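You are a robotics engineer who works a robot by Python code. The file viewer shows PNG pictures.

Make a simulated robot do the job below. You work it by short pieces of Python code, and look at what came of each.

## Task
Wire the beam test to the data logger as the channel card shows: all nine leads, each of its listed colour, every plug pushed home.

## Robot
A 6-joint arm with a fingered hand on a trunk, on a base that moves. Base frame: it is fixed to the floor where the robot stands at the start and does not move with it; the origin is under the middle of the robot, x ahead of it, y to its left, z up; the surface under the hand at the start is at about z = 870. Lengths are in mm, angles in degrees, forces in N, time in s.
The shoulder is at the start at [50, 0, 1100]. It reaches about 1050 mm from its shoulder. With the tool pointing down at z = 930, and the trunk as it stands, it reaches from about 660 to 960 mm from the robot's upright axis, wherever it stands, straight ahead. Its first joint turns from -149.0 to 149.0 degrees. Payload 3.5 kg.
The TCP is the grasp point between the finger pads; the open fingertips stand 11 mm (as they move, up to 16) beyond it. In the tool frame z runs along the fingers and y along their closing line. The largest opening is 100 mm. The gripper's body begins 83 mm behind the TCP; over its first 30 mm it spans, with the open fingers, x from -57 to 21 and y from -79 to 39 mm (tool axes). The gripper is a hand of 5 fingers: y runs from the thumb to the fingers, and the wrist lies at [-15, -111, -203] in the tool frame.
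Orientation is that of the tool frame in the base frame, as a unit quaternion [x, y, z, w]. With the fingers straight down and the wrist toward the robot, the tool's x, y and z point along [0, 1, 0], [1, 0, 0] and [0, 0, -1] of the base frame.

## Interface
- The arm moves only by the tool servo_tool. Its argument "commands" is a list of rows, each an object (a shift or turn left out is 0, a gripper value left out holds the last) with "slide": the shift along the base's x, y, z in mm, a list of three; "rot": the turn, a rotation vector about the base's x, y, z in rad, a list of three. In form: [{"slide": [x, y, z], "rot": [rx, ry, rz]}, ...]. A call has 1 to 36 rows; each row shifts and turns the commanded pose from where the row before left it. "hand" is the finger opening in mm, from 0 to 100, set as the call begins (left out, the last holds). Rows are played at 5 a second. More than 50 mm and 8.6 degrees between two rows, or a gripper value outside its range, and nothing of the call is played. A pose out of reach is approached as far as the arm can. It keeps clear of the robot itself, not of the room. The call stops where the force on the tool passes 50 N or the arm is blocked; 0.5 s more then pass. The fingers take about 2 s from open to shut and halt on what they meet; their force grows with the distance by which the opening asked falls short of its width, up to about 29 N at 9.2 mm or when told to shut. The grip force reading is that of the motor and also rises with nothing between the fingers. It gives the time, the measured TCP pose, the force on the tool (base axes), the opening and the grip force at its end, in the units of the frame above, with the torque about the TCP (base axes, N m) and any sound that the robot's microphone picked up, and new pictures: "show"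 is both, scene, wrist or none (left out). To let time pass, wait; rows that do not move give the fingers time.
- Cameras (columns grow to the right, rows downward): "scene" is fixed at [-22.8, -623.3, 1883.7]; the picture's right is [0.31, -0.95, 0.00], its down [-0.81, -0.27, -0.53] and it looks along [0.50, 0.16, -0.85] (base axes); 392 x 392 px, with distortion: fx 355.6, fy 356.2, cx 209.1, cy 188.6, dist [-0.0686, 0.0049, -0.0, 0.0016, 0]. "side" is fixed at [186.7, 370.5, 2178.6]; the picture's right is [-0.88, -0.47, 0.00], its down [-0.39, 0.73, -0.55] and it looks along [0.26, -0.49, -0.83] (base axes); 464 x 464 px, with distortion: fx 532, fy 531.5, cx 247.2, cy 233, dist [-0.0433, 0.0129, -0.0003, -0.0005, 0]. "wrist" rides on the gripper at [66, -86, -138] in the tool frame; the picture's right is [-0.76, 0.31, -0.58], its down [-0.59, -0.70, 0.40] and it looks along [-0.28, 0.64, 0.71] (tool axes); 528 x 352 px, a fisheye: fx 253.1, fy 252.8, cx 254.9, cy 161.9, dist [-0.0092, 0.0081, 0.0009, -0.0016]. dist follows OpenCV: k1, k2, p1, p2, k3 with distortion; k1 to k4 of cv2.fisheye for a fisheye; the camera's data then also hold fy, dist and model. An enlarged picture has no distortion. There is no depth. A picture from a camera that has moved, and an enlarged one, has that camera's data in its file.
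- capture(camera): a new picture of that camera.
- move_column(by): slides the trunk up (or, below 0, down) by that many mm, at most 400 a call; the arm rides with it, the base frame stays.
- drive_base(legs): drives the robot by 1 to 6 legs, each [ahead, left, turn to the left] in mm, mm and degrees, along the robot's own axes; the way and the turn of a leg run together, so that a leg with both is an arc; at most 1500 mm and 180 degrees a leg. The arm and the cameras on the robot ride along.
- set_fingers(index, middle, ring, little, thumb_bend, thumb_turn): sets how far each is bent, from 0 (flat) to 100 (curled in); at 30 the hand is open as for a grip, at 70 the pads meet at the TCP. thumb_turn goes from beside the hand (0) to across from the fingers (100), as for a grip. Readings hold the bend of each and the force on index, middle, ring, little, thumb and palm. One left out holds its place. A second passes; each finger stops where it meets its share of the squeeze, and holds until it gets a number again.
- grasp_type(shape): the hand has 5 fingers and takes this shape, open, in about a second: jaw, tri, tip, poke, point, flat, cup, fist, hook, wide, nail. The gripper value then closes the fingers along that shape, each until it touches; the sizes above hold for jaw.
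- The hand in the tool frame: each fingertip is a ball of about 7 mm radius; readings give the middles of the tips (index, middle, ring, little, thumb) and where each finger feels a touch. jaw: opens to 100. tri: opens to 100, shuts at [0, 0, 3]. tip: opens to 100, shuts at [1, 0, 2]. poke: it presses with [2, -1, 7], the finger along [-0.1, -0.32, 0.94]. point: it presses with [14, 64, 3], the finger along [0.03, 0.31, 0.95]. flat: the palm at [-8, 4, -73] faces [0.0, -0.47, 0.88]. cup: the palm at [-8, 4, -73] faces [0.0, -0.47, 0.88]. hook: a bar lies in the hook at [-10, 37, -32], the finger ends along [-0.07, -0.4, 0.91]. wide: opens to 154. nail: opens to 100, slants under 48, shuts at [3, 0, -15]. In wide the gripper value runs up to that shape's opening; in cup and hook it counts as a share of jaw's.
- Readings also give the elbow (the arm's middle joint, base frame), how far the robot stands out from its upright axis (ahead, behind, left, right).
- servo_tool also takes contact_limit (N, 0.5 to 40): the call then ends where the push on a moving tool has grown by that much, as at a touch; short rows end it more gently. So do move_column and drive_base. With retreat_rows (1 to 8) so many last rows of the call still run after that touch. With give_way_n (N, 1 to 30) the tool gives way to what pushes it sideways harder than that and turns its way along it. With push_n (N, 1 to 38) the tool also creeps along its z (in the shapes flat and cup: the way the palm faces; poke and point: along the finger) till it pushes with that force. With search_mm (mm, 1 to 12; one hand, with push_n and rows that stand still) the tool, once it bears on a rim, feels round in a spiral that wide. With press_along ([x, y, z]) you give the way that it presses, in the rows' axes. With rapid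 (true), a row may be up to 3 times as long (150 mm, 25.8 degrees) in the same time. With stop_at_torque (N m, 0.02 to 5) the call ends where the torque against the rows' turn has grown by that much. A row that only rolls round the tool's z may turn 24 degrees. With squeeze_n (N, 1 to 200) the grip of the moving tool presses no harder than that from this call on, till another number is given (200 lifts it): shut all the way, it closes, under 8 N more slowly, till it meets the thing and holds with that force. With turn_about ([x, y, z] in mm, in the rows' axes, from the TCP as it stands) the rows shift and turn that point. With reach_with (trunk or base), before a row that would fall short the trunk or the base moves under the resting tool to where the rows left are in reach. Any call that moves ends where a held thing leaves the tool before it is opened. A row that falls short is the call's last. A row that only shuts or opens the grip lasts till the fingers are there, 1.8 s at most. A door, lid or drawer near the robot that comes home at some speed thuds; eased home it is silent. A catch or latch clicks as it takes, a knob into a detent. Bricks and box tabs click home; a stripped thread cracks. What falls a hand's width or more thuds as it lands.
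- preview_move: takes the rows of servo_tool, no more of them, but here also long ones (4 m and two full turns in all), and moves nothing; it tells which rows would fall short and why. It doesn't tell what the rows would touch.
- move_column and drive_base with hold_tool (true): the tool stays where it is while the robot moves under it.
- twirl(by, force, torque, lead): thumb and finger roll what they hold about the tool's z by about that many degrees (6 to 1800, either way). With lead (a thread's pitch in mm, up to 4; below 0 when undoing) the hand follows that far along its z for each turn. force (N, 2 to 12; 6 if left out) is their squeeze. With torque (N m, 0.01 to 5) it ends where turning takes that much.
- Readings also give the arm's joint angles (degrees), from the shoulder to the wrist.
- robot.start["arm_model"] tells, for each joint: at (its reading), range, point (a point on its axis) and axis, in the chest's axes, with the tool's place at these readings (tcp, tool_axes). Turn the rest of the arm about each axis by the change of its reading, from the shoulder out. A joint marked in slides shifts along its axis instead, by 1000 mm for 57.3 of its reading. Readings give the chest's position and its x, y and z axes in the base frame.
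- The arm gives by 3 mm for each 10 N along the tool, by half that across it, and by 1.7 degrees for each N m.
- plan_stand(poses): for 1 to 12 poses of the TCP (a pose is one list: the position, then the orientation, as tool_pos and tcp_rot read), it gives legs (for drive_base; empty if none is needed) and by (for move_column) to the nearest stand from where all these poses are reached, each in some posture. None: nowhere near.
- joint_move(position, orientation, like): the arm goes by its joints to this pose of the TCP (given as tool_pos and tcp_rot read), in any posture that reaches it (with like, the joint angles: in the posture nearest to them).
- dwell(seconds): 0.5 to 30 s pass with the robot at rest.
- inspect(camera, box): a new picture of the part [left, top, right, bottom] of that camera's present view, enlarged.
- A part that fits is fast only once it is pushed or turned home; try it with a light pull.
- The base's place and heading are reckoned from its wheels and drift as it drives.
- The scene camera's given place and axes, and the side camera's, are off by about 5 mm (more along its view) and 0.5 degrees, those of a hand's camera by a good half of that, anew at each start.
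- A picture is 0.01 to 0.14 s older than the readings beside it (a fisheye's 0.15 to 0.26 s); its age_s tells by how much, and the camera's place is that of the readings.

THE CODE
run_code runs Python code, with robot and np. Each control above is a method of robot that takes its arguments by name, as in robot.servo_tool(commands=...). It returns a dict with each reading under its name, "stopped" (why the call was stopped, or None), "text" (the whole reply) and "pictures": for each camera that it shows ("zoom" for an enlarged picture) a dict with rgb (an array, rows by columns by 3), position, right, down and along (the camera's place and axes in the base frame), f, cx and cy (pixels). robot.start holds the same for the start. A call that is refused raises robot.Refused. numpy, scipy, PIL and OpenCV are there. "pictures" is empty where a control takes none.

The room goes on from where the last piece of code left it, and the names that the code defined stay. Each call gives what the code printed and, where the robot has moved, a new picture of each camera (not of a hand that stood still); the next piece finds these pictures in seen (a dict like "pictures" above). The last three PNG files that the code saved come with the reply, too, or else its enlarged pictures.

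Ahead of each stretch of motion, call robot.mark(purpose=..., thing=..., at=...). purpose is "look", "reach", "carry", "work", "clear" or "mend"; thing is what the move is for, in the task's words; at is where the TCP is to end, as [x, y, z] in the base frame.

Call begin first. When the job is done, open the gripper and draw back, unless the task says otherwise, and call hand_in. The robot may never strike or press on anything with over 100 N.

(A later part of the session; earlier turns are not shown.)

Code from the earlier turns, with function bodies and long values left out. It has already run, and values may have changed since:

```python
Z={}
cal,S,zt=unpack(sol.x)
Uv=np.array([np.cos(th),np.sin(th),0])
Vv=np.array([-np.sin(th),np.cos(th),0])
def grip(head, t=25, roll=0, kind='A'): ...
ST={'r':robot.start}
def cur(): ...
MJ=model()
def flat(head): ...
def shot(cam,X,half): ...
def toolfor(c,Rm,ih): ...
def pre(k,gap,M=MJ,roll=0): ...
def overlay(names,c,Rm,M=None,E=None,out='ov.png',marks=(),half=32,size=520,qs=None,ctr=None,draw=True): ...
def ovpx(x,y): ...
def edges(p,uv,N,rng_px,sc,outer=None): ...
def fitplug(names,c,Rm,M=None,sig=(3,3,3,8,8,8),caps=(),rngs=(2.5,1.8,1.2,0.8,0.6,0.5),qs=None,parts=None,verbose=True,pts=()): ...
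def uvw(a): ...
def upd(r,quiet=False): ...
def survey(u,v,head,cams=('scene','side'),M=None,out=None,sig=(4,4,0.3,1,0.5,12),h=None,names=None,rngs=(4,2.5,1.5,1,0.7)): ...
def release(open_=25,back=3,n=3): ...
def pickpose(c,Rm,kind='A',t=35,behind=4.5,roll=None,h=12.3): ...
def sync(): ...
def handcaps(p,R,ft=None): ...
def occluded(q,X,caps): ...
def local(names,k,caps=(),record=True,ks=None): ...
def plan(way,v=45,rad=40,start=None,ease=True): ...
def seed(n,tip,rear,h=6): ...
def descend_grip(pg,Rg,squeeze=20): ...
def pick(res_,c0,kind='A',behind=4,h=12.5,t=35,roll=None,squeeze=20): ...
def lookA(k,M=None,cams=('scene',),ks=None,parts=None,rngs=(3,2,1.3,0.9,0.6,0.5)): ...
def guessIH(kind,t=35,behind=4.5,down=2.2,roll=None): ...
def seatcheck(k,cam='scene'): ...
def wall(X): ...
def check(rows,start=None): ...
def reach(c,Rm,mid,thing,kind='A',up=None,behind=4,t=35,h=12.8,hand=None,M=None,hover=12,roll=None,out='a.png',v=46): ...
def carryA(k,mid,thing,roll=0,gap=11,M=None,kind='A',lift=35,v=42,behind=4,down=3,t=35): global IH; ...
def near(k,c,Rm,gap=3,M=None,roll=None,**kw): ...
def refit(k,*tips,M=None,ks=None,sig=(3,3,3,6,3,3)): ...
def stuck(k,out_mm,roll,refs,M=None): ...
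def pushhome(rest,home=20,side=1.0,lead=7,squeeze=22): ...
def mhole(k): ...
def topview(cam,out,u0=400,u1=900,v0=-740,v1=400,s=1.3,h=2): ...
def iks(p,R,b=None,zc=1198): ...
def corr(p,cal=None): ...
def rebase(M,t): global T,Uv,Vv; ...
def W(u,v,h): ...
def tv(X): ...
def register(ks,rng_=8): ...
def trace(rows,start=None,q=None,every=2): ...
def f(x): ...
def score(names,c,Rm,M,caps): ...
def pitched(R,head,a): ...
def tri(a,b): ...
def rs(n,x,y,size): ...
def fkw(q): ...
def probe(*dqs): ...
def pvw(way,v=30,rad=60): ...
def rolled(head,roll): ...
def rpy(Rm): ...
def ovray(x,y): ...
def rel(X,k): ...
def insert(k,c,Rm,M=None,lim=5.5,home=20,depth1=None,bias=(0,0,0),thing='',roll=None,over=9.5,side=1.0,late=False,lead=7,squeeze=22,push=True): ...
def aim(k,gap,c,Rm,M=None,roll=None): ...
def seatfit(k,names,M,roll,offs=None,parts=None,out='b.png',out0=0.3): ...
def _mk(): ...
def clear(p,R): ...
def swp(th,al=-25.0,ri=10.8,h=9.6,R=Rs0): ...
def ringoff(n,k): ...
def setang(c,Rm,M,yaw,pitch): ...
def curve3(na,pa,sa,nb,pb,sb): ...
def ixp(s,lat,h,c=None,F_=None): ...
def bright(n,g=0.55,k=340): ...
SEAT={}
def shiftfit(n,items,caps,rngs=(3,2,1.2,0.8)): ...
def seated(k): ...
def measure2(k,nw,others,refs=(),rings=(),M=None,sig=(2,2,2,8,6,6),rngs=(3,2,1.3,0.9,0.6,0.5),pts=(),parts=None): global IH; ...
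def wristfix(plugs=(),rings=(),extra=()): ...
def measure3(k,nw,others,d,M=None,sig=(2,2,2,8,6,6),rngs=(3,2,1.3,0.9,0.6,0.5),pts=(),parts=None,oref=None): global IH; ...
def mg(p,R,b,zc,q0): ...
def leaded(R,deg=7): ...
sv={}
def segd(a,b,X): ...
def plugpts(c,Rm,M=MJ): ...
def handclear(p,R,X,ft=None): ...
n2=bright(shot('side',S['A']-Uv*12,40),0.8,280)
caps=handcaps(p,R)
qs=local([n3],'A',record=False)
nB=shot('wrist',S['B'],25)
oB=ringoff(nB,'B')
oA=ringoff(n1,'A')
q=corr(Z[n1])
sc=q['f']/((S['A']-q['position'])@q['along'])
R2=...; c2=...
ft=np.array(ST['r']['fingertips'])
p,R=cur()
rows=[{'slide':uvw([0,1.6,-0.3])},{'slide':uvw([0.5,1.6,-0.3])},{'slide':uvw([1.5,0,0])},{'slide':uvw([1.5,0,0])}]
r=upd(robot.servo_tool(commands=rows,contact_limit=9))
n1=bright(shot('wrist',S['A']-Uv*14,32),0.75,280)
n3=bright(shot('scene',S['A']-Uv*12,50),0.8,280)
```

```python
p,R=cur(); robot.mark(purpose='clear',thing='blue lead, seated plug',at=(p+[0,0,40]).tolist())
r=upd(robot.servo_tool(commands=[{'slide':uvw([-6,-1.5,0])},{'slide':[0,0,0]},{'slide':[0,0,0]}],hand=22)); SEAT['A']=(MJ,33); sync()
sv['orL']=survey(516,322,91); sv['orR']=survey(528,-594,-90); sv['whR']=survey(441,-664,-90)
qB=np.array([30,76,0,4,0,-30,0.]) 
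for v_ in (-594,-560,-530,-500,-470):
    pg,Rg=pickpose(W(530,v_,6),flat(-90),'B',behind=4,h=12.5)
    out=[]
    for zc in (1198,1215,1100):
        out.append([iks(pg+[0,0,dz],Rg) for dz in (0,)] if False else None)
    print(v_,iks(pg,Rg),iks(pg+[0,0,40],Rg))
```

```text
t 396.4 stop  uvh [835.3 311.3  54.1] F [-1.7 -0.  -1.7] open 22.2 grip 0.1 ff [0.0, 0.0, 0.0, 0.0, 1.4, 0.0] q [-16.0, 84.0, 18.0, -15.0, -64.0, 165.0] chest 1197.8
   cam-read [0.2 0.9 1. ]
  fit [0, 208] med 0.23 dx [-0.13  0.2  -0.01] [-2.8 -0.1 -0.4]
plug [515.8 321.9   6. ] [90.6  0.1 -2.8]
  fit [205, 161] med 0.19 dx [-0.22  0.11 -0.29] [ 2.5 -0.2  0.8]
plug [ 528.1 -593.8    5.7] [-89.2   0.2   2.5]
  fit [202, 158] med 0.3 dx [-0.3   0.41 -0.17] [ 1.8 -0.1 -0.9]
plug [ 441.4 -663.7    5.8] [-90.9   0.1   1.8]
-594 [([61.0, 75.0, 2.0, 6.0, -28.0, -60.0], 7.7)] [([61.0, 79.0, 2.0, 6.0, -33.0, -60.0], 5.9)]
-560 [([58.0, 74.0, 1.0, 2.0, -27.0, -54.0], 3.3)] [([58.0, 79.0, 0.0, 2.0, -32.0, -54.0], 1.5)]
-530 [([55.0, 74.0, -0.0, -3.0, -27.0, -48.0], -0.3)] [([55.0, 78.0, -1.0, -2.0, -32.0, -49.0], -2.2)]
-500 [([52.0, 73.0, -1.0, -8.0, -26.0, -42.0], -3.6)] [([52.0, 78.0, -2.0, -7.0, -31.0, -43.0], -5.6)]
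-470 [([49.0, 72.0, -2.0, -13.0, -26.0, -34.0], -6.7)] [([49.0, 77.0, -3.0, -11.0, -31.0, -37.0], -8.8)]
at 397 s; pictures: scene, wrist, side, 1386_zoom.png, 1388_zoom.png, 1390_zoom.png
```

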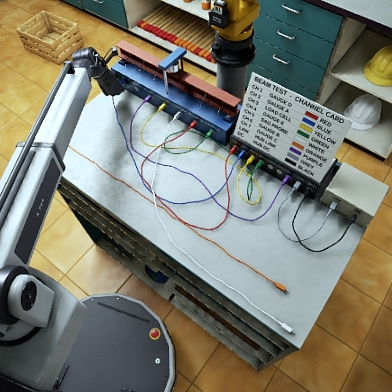

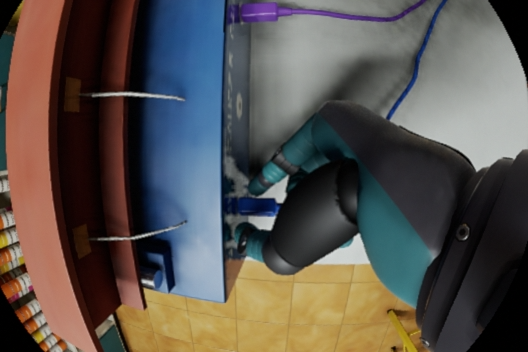

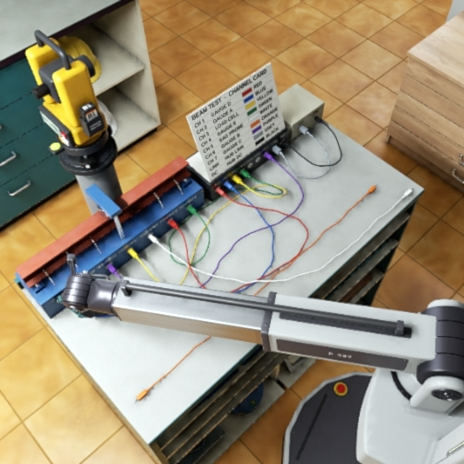

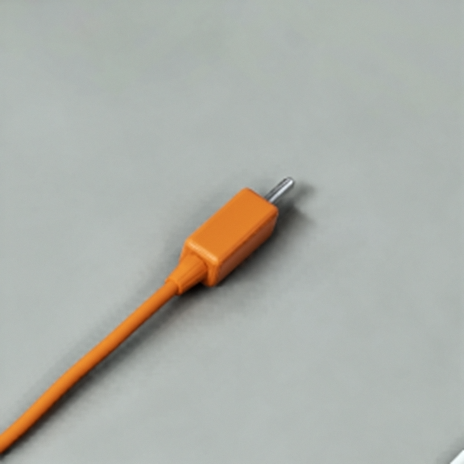

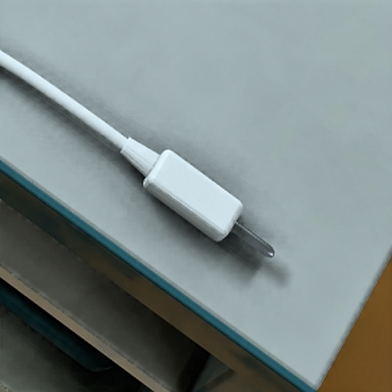

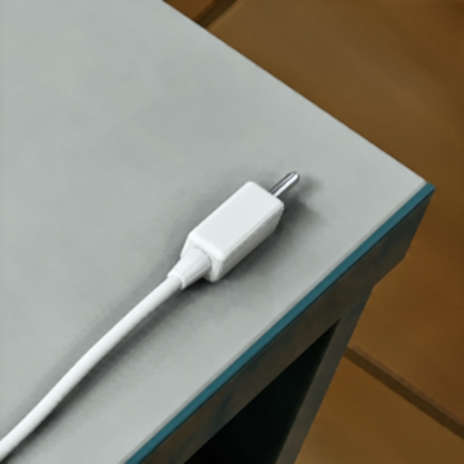

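```python
p,R=cur(); cO,RO=sv['orR']
up=uvw([-16,-30,36])
X=plugpts(S['A']-Uv*13.5,rolled(0,33))
for s in (0,0.2,0.4,0.7): print(handclear(p+np.array(up)*s,R,X)[:6])
pg,Rg=pickpose(cO,RO,'B',behind=4,h=12.5)
mid=[(W(770,170,150),grip(15,25,15)),(W(740,-120,150),grip(50,5,0)),(W(640,-480,115),grip(82,-25,3))]
way=[(p+up,R)]+mid+[(pg+[0,0,57],Rg),(pg+[0,0,12],Rg)]
rows=plan(way,48,50); check(rows); trace(rows); print(len(rows)); pvw(way,v=46)
```

```text
[3.8, 10.3, 23.3, 8.9, 23.5, 25.0]
[5.2, 14.5, 31.7, 12.8, 28.5, 30.0]
[10.9, 21.3, 40.7, 19.4, 34.8, 36.3]
[23.0, 33.9, 54.6, 31.4, 46.0, 47.5]
   check margin (5.5, 25, [61.0, 80.0, 2.0, 7.0, -33.0, -61.0]) clear (32.8, 0, 4)
0 [832. 305.  64.] [-15.6, 84.8, 17.0, -15.1, -64.3, 164.7] 7.0
2 [813. 268.  97.] [-14.1, 87.3, 15.0, -15.2, -67.5, 159.3] 12.7
4 [798. 234. 116.] [-13.3, 89.1, 14.1, -19.6, -73.1, 144.2] 17.0
6 [781. 194. 136.] [-12.4, 90.8, 12.8, -24.9, -77.1, 128.7] 21.5
8 [766. 131. 150.] [-9.3, 91.9, 10.8, -28.8, -77.4, 110.7] 28.6
10 [756.  35. 150.] [-2.2, 92.2, 8.3, -28.8, -73.3, 89.9] 29.0
12 [746. -60. 150.] [5.8, 92.3, 6.4, -27.5, -68.1, 68.2] 22.3
14 [ 730. -154.  147.] [14.3, 92.1, 4.9, -24.9, -63.2, 47.1] 17.2
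16 [ 705. -246.  138.] [22.8, 91.2, 3.8, -22.0, -59.2, 28.0] 13.3
18 [ 679. -338.  129.] [31.7, 90.2, 3.3, -18.3, -54.8, 8.1] 11.7
20 [ 654. -430.  120.] [40.7, 89.0, 3.6, -13.4, -50.4, -12.7] 12.4
22 [ 608. -511.  102.] [49.7, 86.4, 2.9, -7.2, -44.1, -32.9] 10.3
24 [ 546. -571.   75.] [58.7, 82.1, 1.6, 2.7, -36.1, -54.0] 5.6
26 [ 528. -589.   37.] [61.7, 77.6, 1.8, 7.5, -31.1, -61.9] 6.2
28 [ 528. -589.   24.] [61.7, 76.2, 1.9, 7.8, -29.7, -62.3] 6.8
29
   preview: every row is in reach
at 397 s; pictures: scene, wrist, side
```

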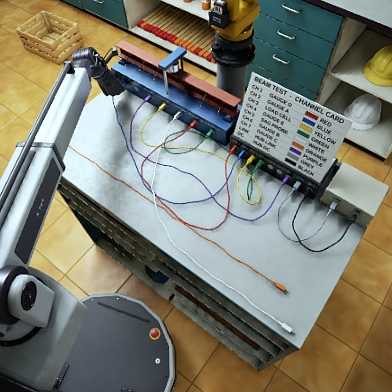

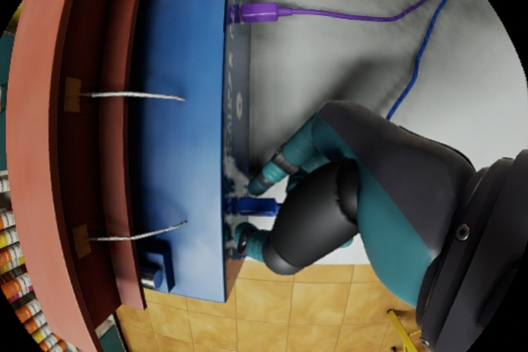

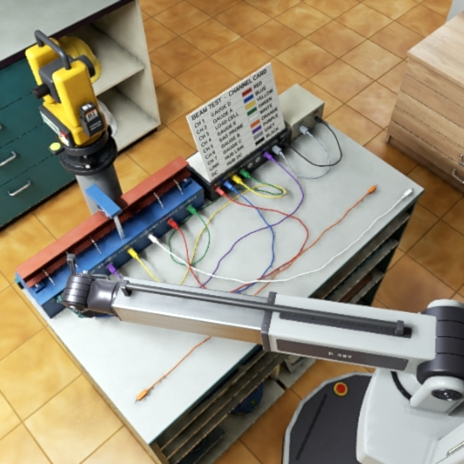

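```python
res=reach(cO,RO,mid,'orange lead, loose plug (right end)',kind='B',up=np.array(up),v=48)
n1=shot('scene',S['A']-Uv*14,50); n2=shot('side',S['A']-Uv*14,50)
seatfit('A',[n1,n2],MJ,33)
```

```text
check margin (5.4, 25, [61.0, 80.0, 2.0, 7.0, -33.0, -61.0]) clear (32.8, 0, 4)
t 403.7 stop  uvh [ 527.7 -589.6   23.1] F [ 0.1 -0.6  0.7] open 21.4 grip 0.0 ff [0.0, 0.0, 0.1, 0.0, 0.0, 0.0] q [62.0, 76.0, 2.0, 9.0, -30.0, -63.0] chest 1196.9
   err [ 0.2 -0.7 -1.7] [ 0.52 -0.43  0.07]
   cam-read [-1.   0.2  0.7]
  fit [122] med 0.44 dx [-0.79  1.29 -0.33] [ 0.2 -0.1 -0.4]
plug [ 529.4 -593.     5.7] [-89.6   0.1   0.2]
  fit [139, 140] med 0.25 dx [-0.28 -0.79 -0.18] [-0.3 -0.9  1.3]
A gap 0.58 [-13.58  -0.56  -0.58] [ 0.6  1.4 32.7]
at 404 s; pictures: scene, wrist, side, a.png, b.png
```

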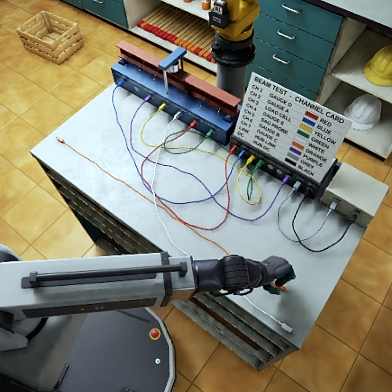

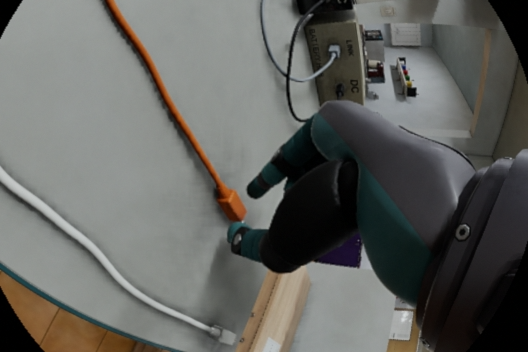

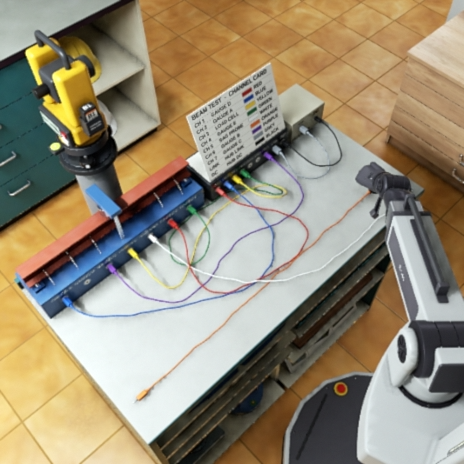

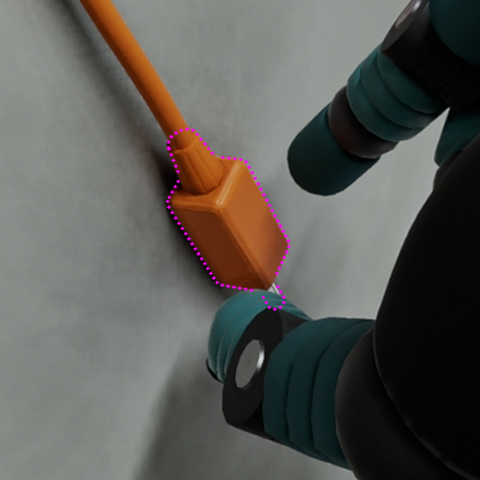

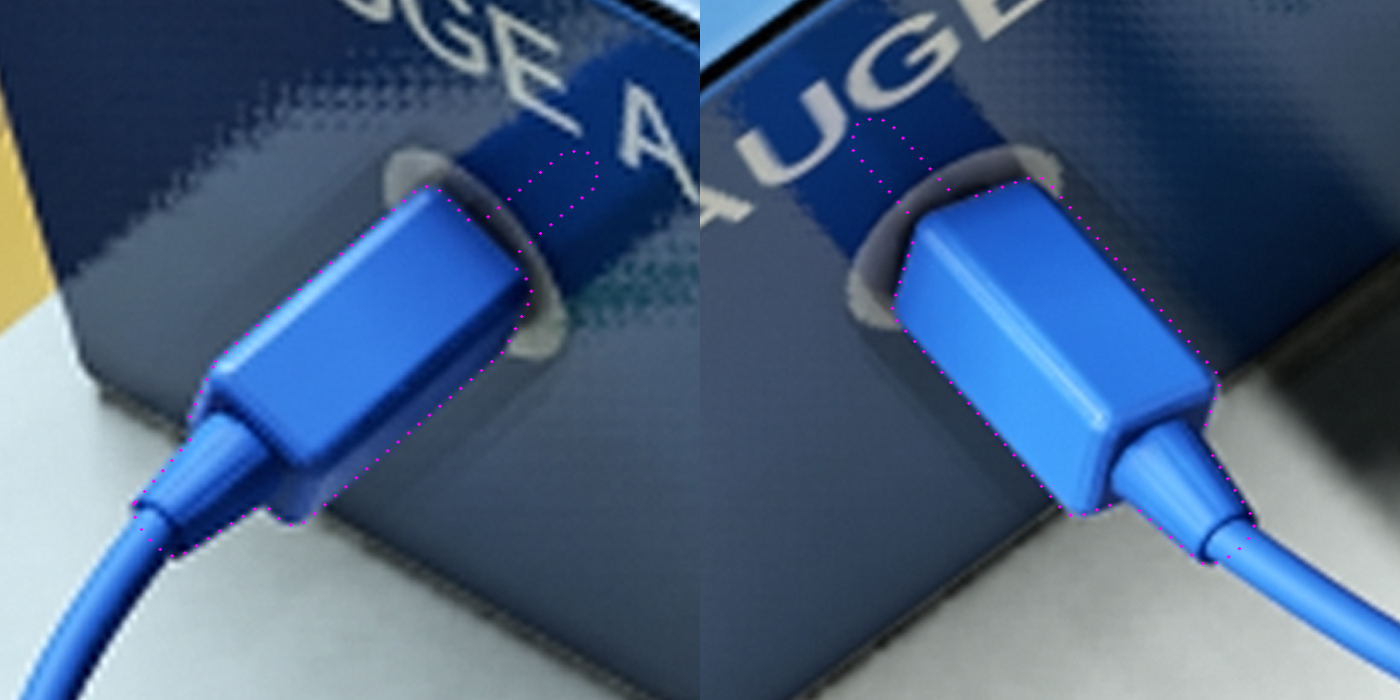

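```python
ok=pick(res,cO,'B',behind=4.5,h=11.8,squeeze=9.5); print(ok)
sync(); n1=shot('wrist',cO,45)
p,R=cur(); IH=guessIH('B',t=35,behind=4.5,down=2.5)
print(SEAT.keys(),{k:v[1] for k,v in SEAT.items()})
for ro in (-25,-30,-38):
    pe,Re=pre('CH6',-14,roll=ro); pe=pe+Uv*3
    print(ro,handclear(pe,Re,plugpts(*seated('CH7')[1:])),handclear(pe,Re,plugpts(*seated('CH4')[1:])))
pe,Re=pre('CH6',11,roll=-35)
mid=[(W(620,-520,110),grip(-55,35,-15,'B')),(W(720,-420,100),grip(-15,35,-30,'B'))]
way=[(p+[0,0,45],R)]+mid+[(pe-Uv*20+[0,0,10],Re),(pe,Re),(pe+Uv*33,Re)]
rows=plan(way,42,50); check(rows); trace(rows); pvw(way)
```

```text
t 404.8 stop  uvh [ 529.5 -587.7   11.9] F [-0.1 -0.1  0.2] open 21.4 grip 0.1 ff [0.0, 0.1, 0.0, 0.1, 0.0, 0.0] q [61.0, 75.0, 2.0, 7.0, -28.0, -61.0] chest 1196.9
   err [ 1.1  0.1 -0.3] [ 0.16 -0.04 -0.05]
t 406.1 stop  uvh [ 529.5 -587.7   11.6] F [ 0.7 -0.4 -0.1] open 14.5 grip 6.4 ff [5.3, 0.1, 0.0, 0.0, 5.3, 0.1] q [61.0, 75.0, 2.0, 7.0, -28.0, -61.0] chest 1196.8
[[1.2, 9.6, 2.7], None, None, None, [0.4, -2.4, 2.7]] [1.2, 13.6, 2.7] [0.2, -9.1, 2.7]
True
   cam-read [-0.1 -0.3  1.3]
dict_keys(['CH3', 'CH4', 'CH7', 'E', 'LOAD', 'C', 'CH2', 'CH1', 'SAG', 'D', 'A']) {'CH3': 8.6, 'CH4': 8.5, 'CH7': -21.4, 'E': 2.5, 'LOAD': -4.6, 'C': 0.5, 'CH2': -36, 'CH1': -37, 'SAG': -33, 'D': -5, 'A': 33}
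-25 [31.3, 39.9, 56.1, 10.1, 11.9, 13.4, 39.1, 84.1, 84.4, 61.7, 61.7, 83.7] [33.8, 20.8, 18.8, 62.6, 69.9, 71.4, 76.2, 41.6, 41.7, 19.9, 19.9, 57.2]
-30 [31.1, 40.2, 56.7, 11.3, 14.1, 15.6, 41.6, 85.4, 85.6, 62.6, 62.6, 85.4] [33.8, 19.0, 17.0, 61.9, 68.2, 69.7, 73.0, 36.3, 36.8, 16.2, 16.2, 51.7]
-38 [30.7, 40.3, 57.3, 12.9, 17.6, 19.1, 45.1, 87.2, 87.3, 63.7, 63.7, 87.9] [34.2, 17.6, 15.1, 60.7, 65.1, 66.6, 67.3, 27.6, 29.4, 10.9, 10.9, 42.8]
   check margin (6.1, 1, [61.0, 78.0, 2.0, 6.0, -32.0, -60.0]) clear (4.9, 20, 3)
0 [ 529. -588.   23.] [61.3, 76.1, 2.0, 6.6, -29.6, -60.6] 7.0
2 [ 543. -578.   62.] [59.8, 80.7, 1.8, 6.3, -34.7, -61.4] 6.2
4 [ 570. -557.   81.] [58.3, 83.6, 2.4, 13.2, -41.8, -77.1] 8.5
6 [ 604. -531.   99.] [55.6, 86.5, 3.6, 16.5, -49.5, -88.5] 12.5
8 [ 637. -502.  107.] [52.4, 87.8, 4.7, 18.0, -54.8, -98.8] 16.2
10 [ 669. -471.  105.] [48.9, 88.0, 5.6, 18.4, -58.0, -108.9] 19.6
12 [ 700. -441.  101.] [45.5, 88.0, 6.8, 18.2, -61.4, -118.9] 23.7
14 [ 738. -413.   87.] [41.9, 87.0, 8.3, 16.9, -62.7, -128.6] 29.1
16 [ 778. -397.   60.] [39.1, 84.7, 10.2, 15.2, -61.1, -137.3] 30.7
18 [ 818. -396.   51.] [37.8, 84.3, 12.4, 14.8, -60.4, -136.0] 23.2
20 [ 829. -396.   51.] [37.5, 84.3, 12.9, 14.6, -60.4, -135.7] 21.2
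   preview: every row is in reach
at 406 s; pictures: scene, wrist, side, 1407_zoom.png
```

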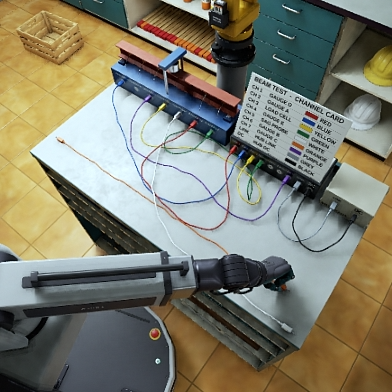

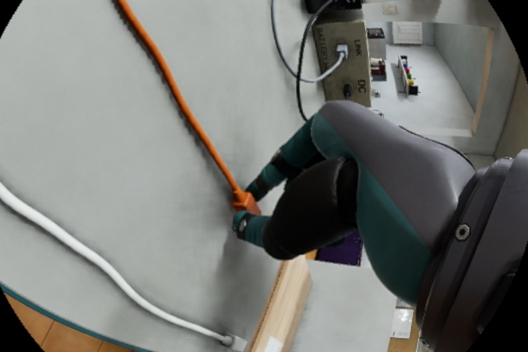

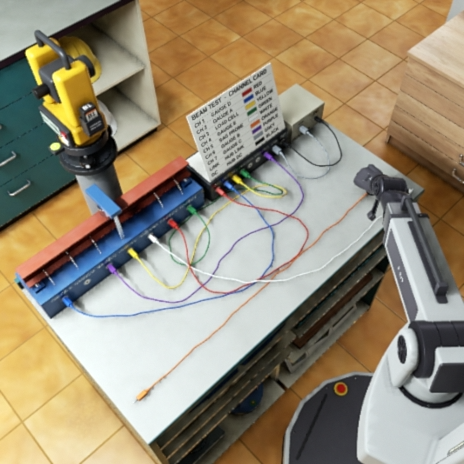

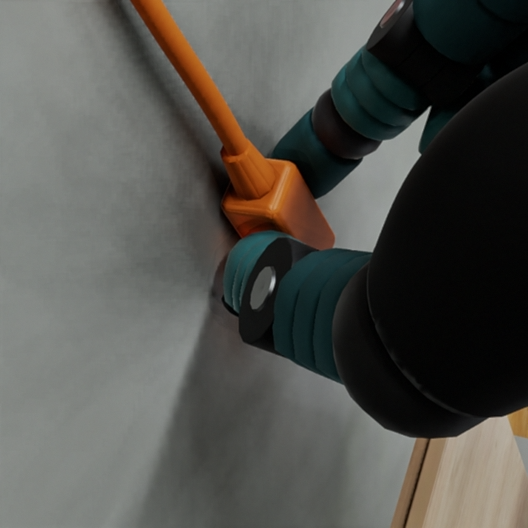

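```python
r=carryA('CH6',mid,'orange lead, plug to CH 6',roll=-34,kind='B',lift=45,behind=4.5,down=2.5,gap=10)
```

```text
check margin (6.0, 1, [61.0, 79.0, 2.0, 6.0, -32.0, -60.0]) clear (9.9, 19, 3)
t 410.7 stop  uvh [ 797.7 -396.4   48.5] F [-0.5 -0.1  0.3] open 6.7 grip 4.4 ff [4.4, 0.0, 0.0, 0.0, 4.2, 0.0] q [39.0, 84.0, 11.0, 16.0, -61.0, -137.0] chest 1197.5
   err [ 0.8 -0.7 -2.2] [ 0.3  -0.28  0.24]
[[1.3, 8.0, 2.5], None, None, None, [0.0, -4.3, 3.2]] [2.0, 13.1, 2.7] [0.3, -10.6, 3.4]
   cam-read [-0.2  1.3  2. ]
at 411 s; pictures: scene, wrist, side
```

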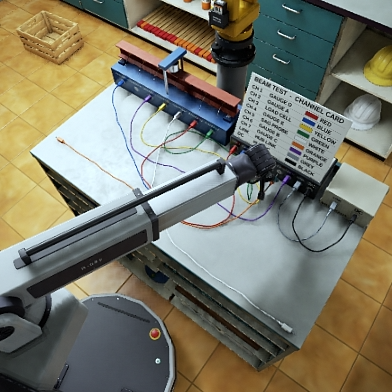

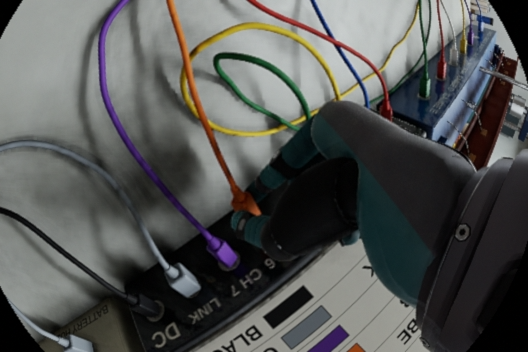

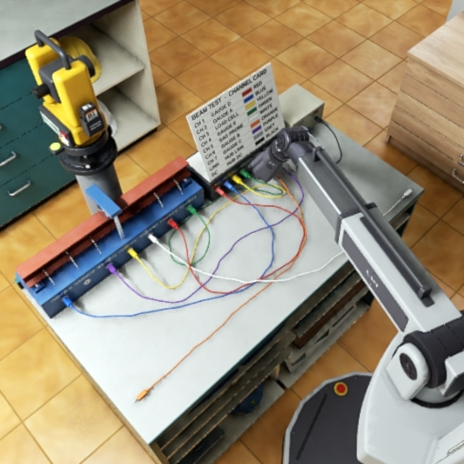

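```python
sync(); k='CH6'
dW=wristfix(['CH7'],['CH6','CH5'])
n2=bright(shot('scene',S[k]-Uv*15,55),0.75,300); n1=bright(shot('wrist',S[k]-Uv*24,45),0.65,330)
cH,RH=measure3(k,n1,[n2],dW)
```

```text
cam-read [-0.2  1.3  2. ]
  shift wr376b [ 0.79 -0.65] 111 0.41
  ring CH6 [-0.69  0.33] 23
  ring CH5 [3.31 3.42] 0
  wrist offset [-0.03 -0.95  0.04] res [-0.01  0.01]
  ring sc379b CH6 [0.08 0.11] dr 0.29 72 0.78
  fit [75, 74] med 0.19 dx [ 0.26  1.96 -1.35] [-3.  -1.5 -0.2]
tip - socket [-9.32 -0.14 -1.51] yaw/pitch/roll [  0.9   1.5 -37. ] in hand [-0.6  3.4  8.8]
at 411 s; pictures: b.png
```

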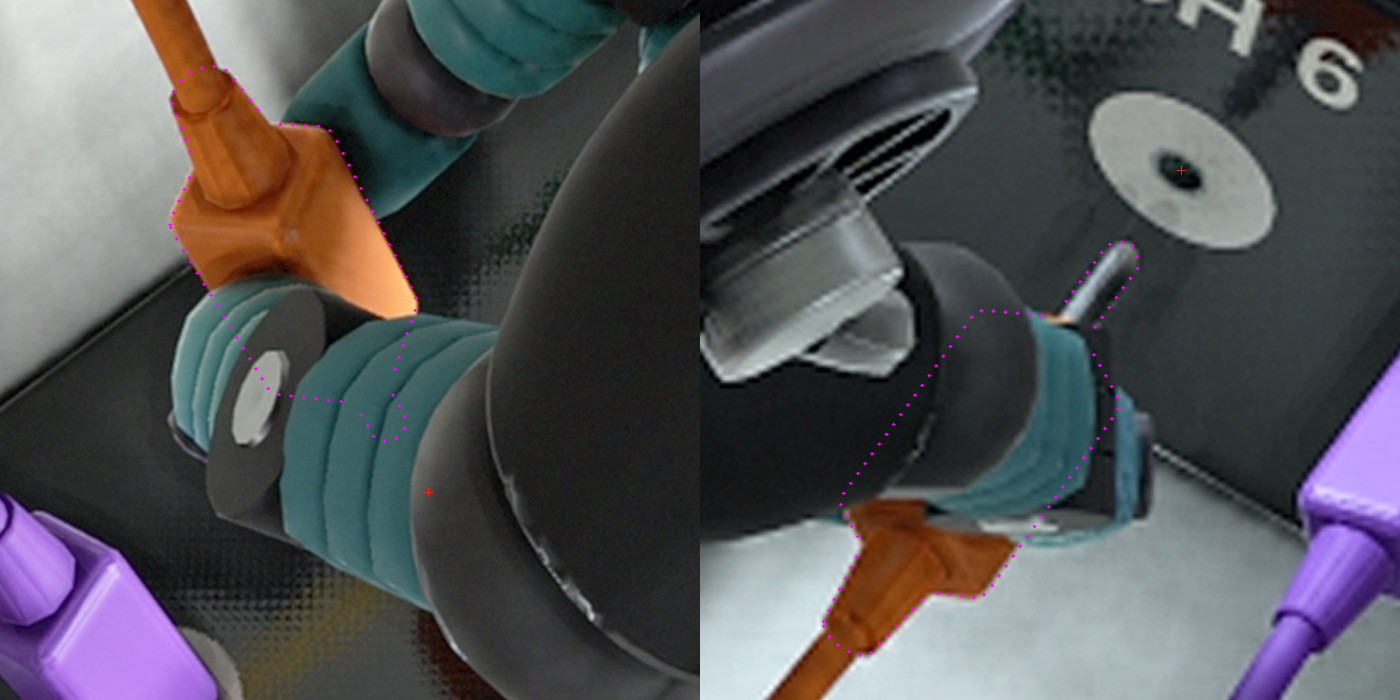

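```python
r=insert('CH6',cH,RH,over=9,side=0,lead=0,lim=6,home=18,thing='orange lead, plug into CH 6')
sync()
n1=bright(shot('wrist',S[k]-Uv*14,35),0.7,300); n3=bright(shot('scene',S[k]-Uv*12,50),0.8,280); n2=bright(shot('side',S[k]-Uv*12,50),0.8,280)
overlay([n1,n3,n2],S[k]-Uv*13.5,rolled(0,-37),MJ,out='c.png',marks=[S[k]],ctr=S[k]-Uv*14,half=30,size=600)
```

```text
t 412.6 stop  uvh [ 811.7 -394.1   52.4] F [-3.2  0.   0.7] open 7.7 grip 7.4 ff [5.2, 0.0, 0.0, 0.0, 4.9, 0.0] q [38.0, 84.0, 12.0, 15.0, -62.0, -135.0] chest 1197.5
[2.0, 13.1, 2.7] [-0.1, -8.7, 2.7]
t 414.4 stop  uvh [ 825.4 -394.9   51.6] F [-14.9   1.4  -0.3] open 8.7 grip 22.1 ff [22.5, 0.0, 0.0, 0.1, 21.0, 0.0] q [38.0, 85.0, 13.0, 14.0, -62.0, -134.0] chest 1197.6
  >> heard: snap
[2.1, 12.6, 2.7] [2.5, -6.7, 1.0] [0.04, 0.07, 0.05]
   cam-read [-0.7  0.5  1.4]
at 414 s; pictures: scene, wrist, side, c.png
```

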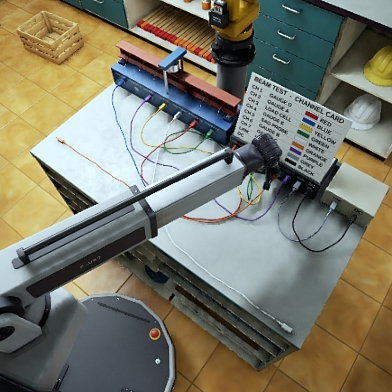

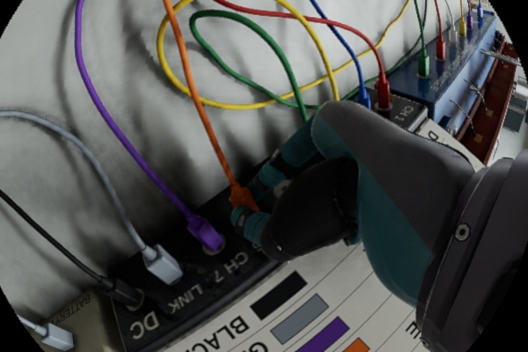

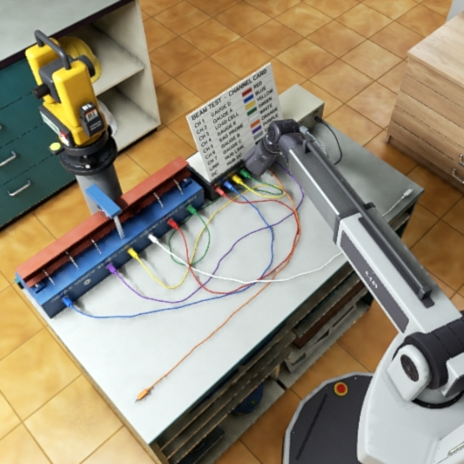

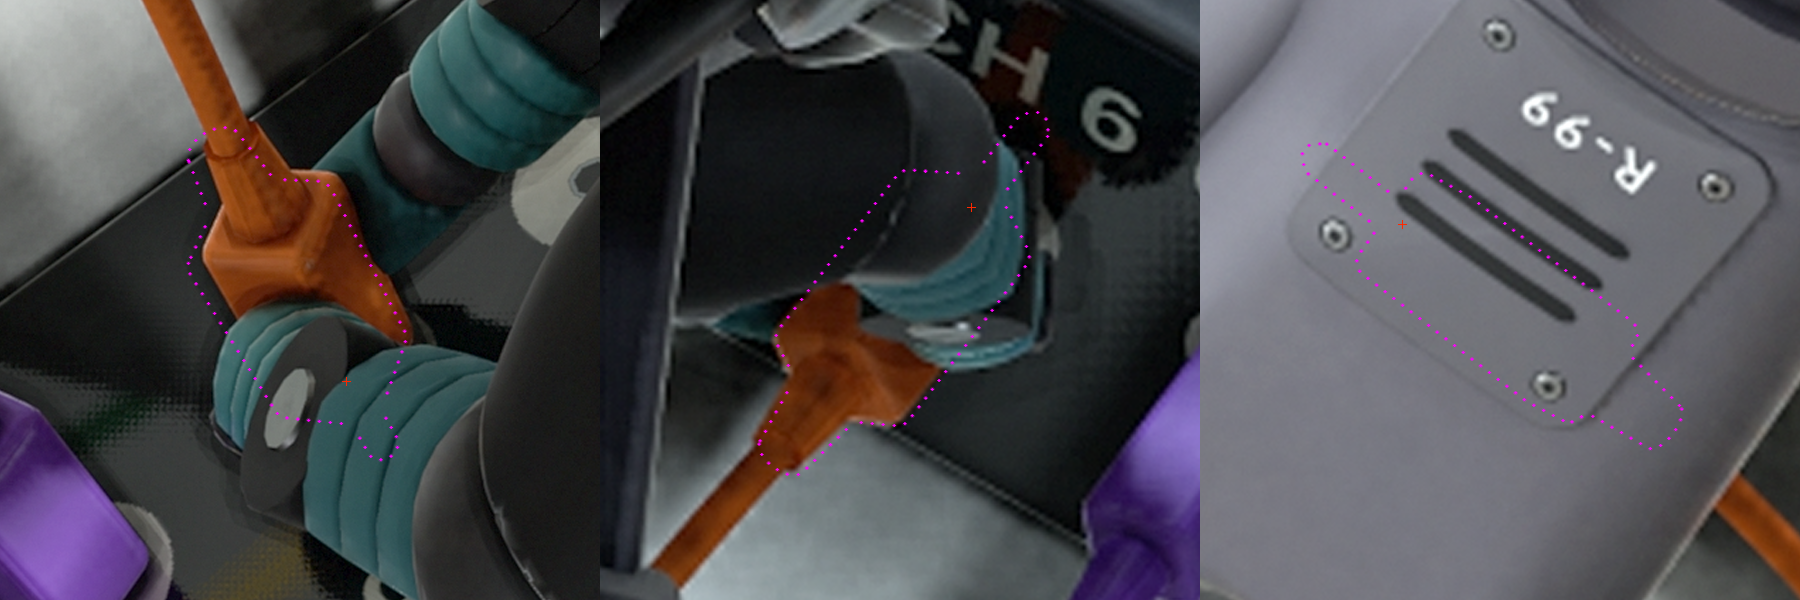

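```python
ftG=[list(x) for x in ST['r']['fingertips']]
r=release(20,back=5); SEAT['CH6']=(MJ,-37); sync()
ftO=[list(x) for x in ST['r']['fingertips']]; print(ftO[0],ftO[4])
sv['whR']=survey(441,-664,-90,out='a.png'); sv['orL']=survey(517,318,91,out='c.png')
ft0=[[1.5,13.3,2.7]]+ftO[1:4]+[[0,-9,2.8]]
IH_=IH
for ro in (0,-5,-10,-15,-20,-25,-30):
    pe,Re=pre('CH5',-14,roll=ro); pe=pe+Uv*2
    G=plugpts(*seated('CH4')[1:]); O=plugpts(*seated('CH6')[1:])
    a=handclear(pe,Re,O,ft0); b=handclear(pe,Re,G,ft0); a2=handclear(pe,Re,O,ftO); b2=handclear(pe,Re,G,ftO)
    print(ro,'orange',a[3:6],a2[3:6],'green',b[:3],b[9:11],b2[:3],'wall',min(clear(pe,Re)))
```

```text
t 415.5 stop  uvh [ 826.5 -395.1   51. ] F [-0.4 -0.3  0.7] open 23.9 grip 0.0 ff [0.1, 0.0, 0.0, 0.0, 0.0, 0.1] q [38.0, 84.0, 13.0, 15.0, -62.0, -134.0] chest 1197.4
   cam-read [-0.6  0.6  2.1]
[1.7, 17.9, 2.5] [2.6, -13.4, 2.1]
  fit [189, 155] med 0.32 dx [-0.21  0.38 -0.31] [ 1.6  0.1 -1.1]
plug [ 441.4 -663.8    5.7] [-91.1  -0.1   1.6]
  fit [164, 206] med 0.2 dx [ 1.88  1.06 -0.13] [-2.9 -0.1  0. ]
plug [515.9 319.9   5.9] [91.   0.1 -2.9]
0 orange [2.7, -0.5, 1.0] [-0.7, -3.8, -2.3] green [8.0, 7.4, 19.9] [29.1, 29.1] [4.1, 4.2, 19.9] wall 16
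-5 orange [4.7, 2.2, 3.7] [1.4, -0.7, 0.8] green [6.4, 5.6, 17.0] [26.4, 26.4] [2.4, 2.0, 17.0] wall 16
-10 orange [6.4, 5.0, 6.5] [3.1, 2.3, 3.8] green [4.6, 3.8, 14.1] [23.4, 23.4] [0.6, -0.1, 14.1] wall 16
-15 orange [8.0, 7.7, 9.2] [4.8, 5.4, 6.9] green [3.0, 1.9, 11.2] [20.2, 20.2] [-1.3, -2.1, 11.2] wall 15
-20 orange [9.5, 10.4, 11.9] [6.2, 8.4, 9.9] green [1.6, -0.1, 8.2] [16.8, 16.8] [-3.0, -3.9, 8.2] wall 14
-25 orange [10.8, 13.0, 14.5] [7.6, 11.3, 12.8] green [0.5, -2.2, 5.4] [13.5, 13.5] [-3.9, -5.7, 5.4] wall 13
-30 orange [11.9, 15.6, 17.1] [9.1, 14.2, 15.7] green [-0.2, -4.2, 2.6] [10.2, 10.2] [-3.8, -7.2, 2.6] wall 12
at 415 s; pictures: scene, wrist, side, a.png, c.png
```

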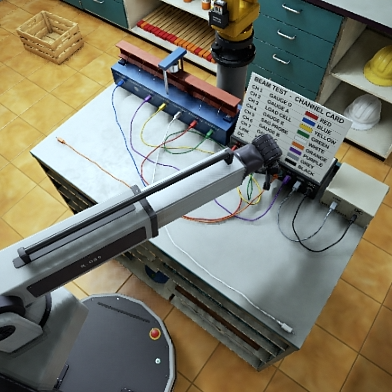

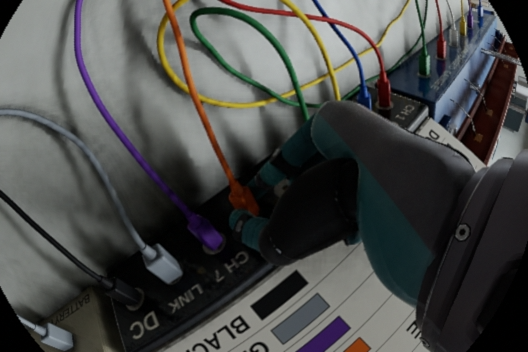

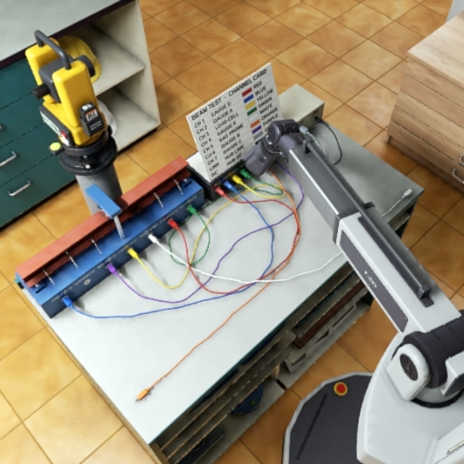

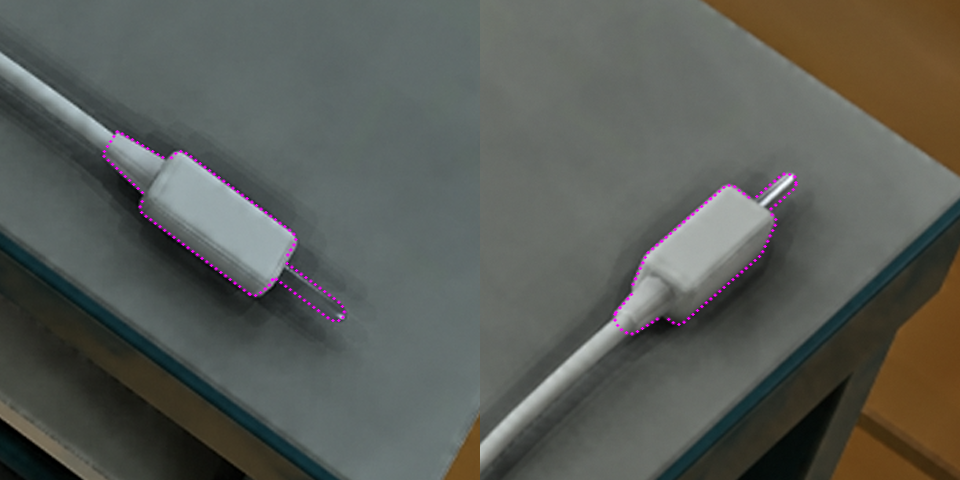

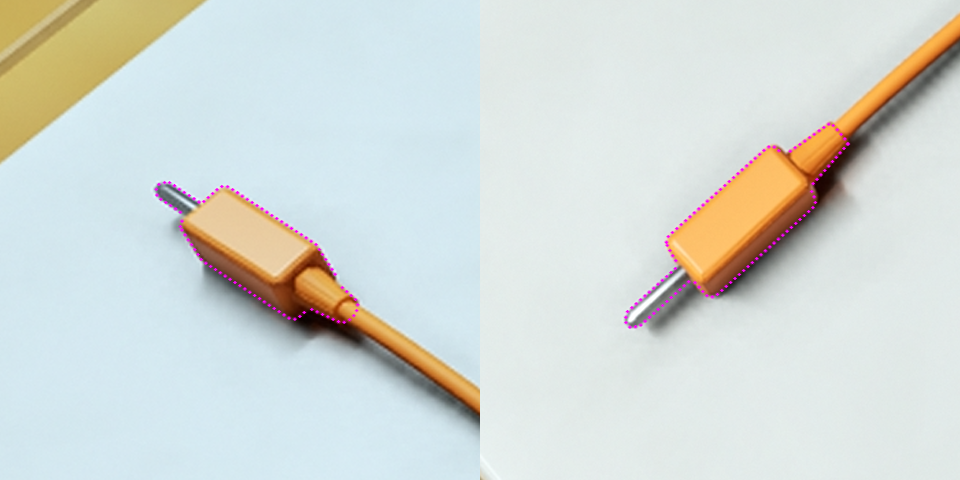

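```python
p,R=cur(); cW,RW=sv['whR']
up=np.array(uvw([-22,22,40]))
for s in (0,0.2,0.4,0.7,1): print([min(handclear(p+up*s,R,plugpts(*seated(k_)[1:]))) for k_ in ('CH6','CH7','CH4')])
pg,Rg=pickpose(cW,RW,'B',behind=4.5,h=12.5)
mid=[(W(700,-450,125),grip(-25,35,-22,'B')),(W(540,-610,105),grip(-72,35,-8,'B'))]
way=[(p+up,R)]+mid+[(pg+[0,0,57],Rg),(pg+[0,0,12],Rg)]
rows=plan(way,46,50); m,cl=check(rows)
if pvw(way,v=46) and m>2 and cl>3:
    res=reach(cW,RW,mid,'white lead, loose plug',kind='B',up=up,behind=4.5)
    n1=shot('scene',S['CH6']-Uv*14,50); n2=shot('side',S['CH6']-Uv*14,50)
    seatfit('CH6',[n1,n2],MJ,-37)
```

```text
[2.5, 11.4, 13.7]
[4.6, 19.7, 15.9]
[11.5, 28.4, 19.9]
[24.2, 41.8, 24.5]
[38.3, 56.0, 32.8]
   check margin (4.8, 15, [74.0, 79.0, 1.0, 20.0, -35.0, -79.0]) clear (14.9, 0, 3)
   preview: every row is in reach
   check margin (4.8, 15, [74.0, 79.0, 1.0, 20.0, -35.0, -79.0]) clear (14.9, 0, 3)
t 419.6 stop  uvh [ 441.6 -660.6   21.9] F [0.9 0.7 0.2] open 23.2 grip 0.0 ff [0.0, 0.0, 0.1, 0.1, 0.0, 0.0] q [74.0, 76.0, 2.0, 22.0, -32.0, -81.0] chest 1197.4
   err [ 0.7 -2.3 -2.9] [ 0.29  0.09 -0.1 ]
   cam-read [-0.1  0.3  1.3]
  fit [111] med 0.48 dx [-2.31  0.32 -0.39] [0.2 0.2 0.5]
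plug [ 441.7 -661.5    5.6] [-90.6  -0.2   0.2]
  fit [136, 135] med 0.21 dx [-0.29  0.3  -0.08] [-0.4 -0.3 -0.7]
CH6 gap 0.59 [-13.59   0.19  -0.25] [ -0.4   0.7 -37.4]
at 420 s; pictures: scene, wrist, side, a.png, b.png
```

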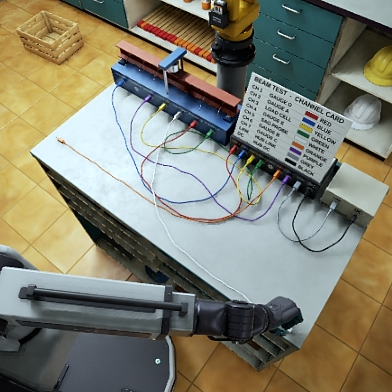

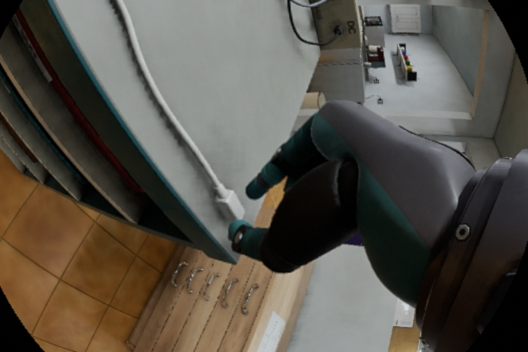

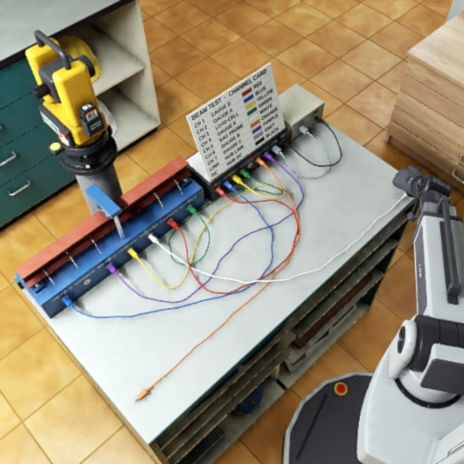

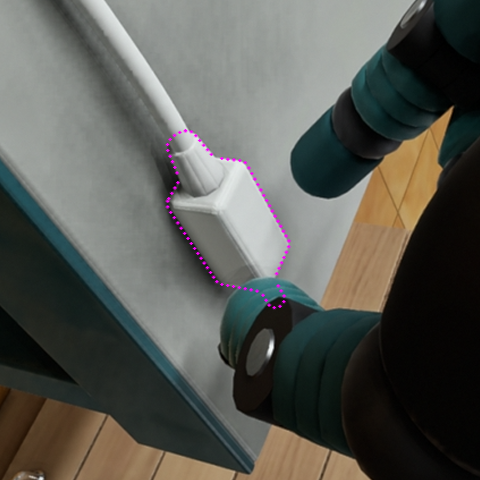

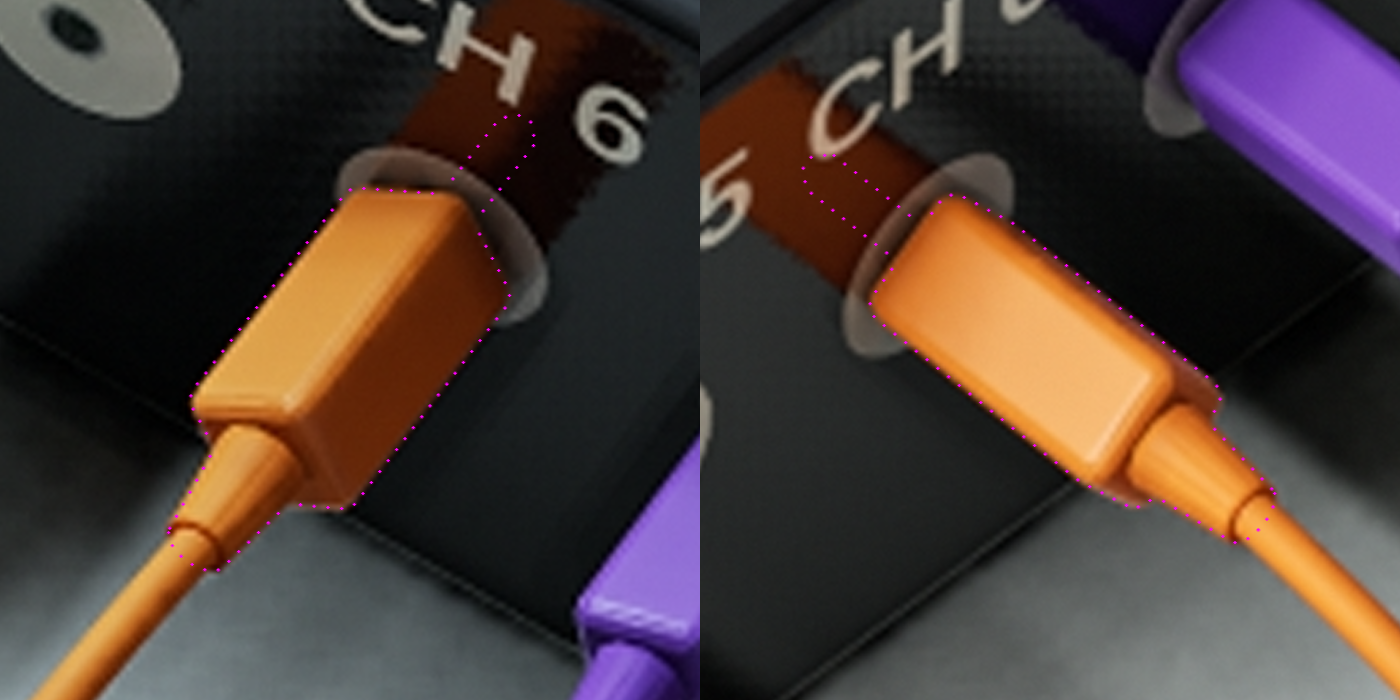

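```python
ok=pick(res,cW,'B',behind=4.5,h=11.8,squeeze=9.5); print(ok)
sync(); n1=shot('wrist',cW,45)
p,R=cur(); IH=guessIH('B',t=35,behind=4.5,down=2.5)
pe,Re=pre('CH5',10,roll=-2)
mid=[(W(560,-560,125),grip(-60,35,-3,'B')),(W(720,-385,115),grip(-12,35,-4,'B'))]
way=[(p+[0,0,45],R)]+mid+[(pe-Uv*20+[0,0,10],Re),(pe,Re),(pe+Uv*33,Re)]
rows=plan(way,42,50); check(rows); trace(rows); pvw(way)
```

```text
t 420.7 stop  uvh [ 437.8 -654.9   13.5] F [-0.2 -0.2 -0.5] open 23.2 grip 0.0 ff [0.3, 0.0, 0.0, 0.1, 0.1, 0.0] q [74.0, 74.0, 2.0, 23.0, -31.0, -83.0] chest 1197.4
   err [-3.4  2.   1. ] [-0.07 -0.19  0.06]
t 422.4 stop  uvh [ 437.7 -654.7   13.7] F [-0.4 -0.6 -0.2] open 9.5 grip 4.7 ff [3.3, 0.0, 0.1, 0.0, 3.5, 0.0] q [74.0, 74.0, 2.0, 24.0, -31.0, -84.0] chest 1197.4
[[1.6, 8.8, 2.4], None, None, None, [0.4, -2.3, 2.4]] [1.0, 13.8, 3.2] [0.0, -9.2, 1.5]
True
   cam-read [ 1.5  0.9 -0.8]
   check margin (3.5, 2, [72.0, 80.0, 1.0, 22.0, -37.0, -82.0]) clear (10.4, 19, 3)
0 [ 439. -654.   23.] [74.0, 75.8, 1.5, 22.9, -32.0, -82.8] 5.2
2 [ 456. -640.   65.] [72.3, 80.5, 1.0, 21.6, -36.8, -81.5] 3.5
4 [ 507. -601.   95.] [68.9, 84.1, 1.3, 29.5, -44.8, -93.9] 4.7
6 [ 564. -553.  121.] [64.1, 87.1, 2.3, 34.2, -52.3, -102.2] 7.9
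8 [ 610. -506.  122.] [60.0, 87.4, 3.5, 38.9, -58.6, -111.9] 12.1
10 [ 657. -454.  119.] [55.3, 87.3, 5.1, 42.1, -64.6, -120.2] 17.9
12 [ 702. -406.  115.] [50.9, 87.1, 7.3, 44.3, -71.2, -128.0] 25.7
14 [ 753. -373.   83.] [47.0, 84.7, 10.5, 45.3, -74.8, -135.7] 29.7
16 [ 802. -365.   51.] [44.7, 82.6, 13.6, 45.6, -75.1, -139.3] 19.0
18 [ 827. -365.   50.] [43.8, 82.8, 14.8, 45.5, -74.6, -138.5] 14.5
19 [ 830. -365.   50.] [43.7, 82.8, 15.0, 45.5, -74.6, -138.5] 14.0
   preview: every row is in reach
at 422 s; pictures: scene, wrist, side, 1459_zoom.png
```

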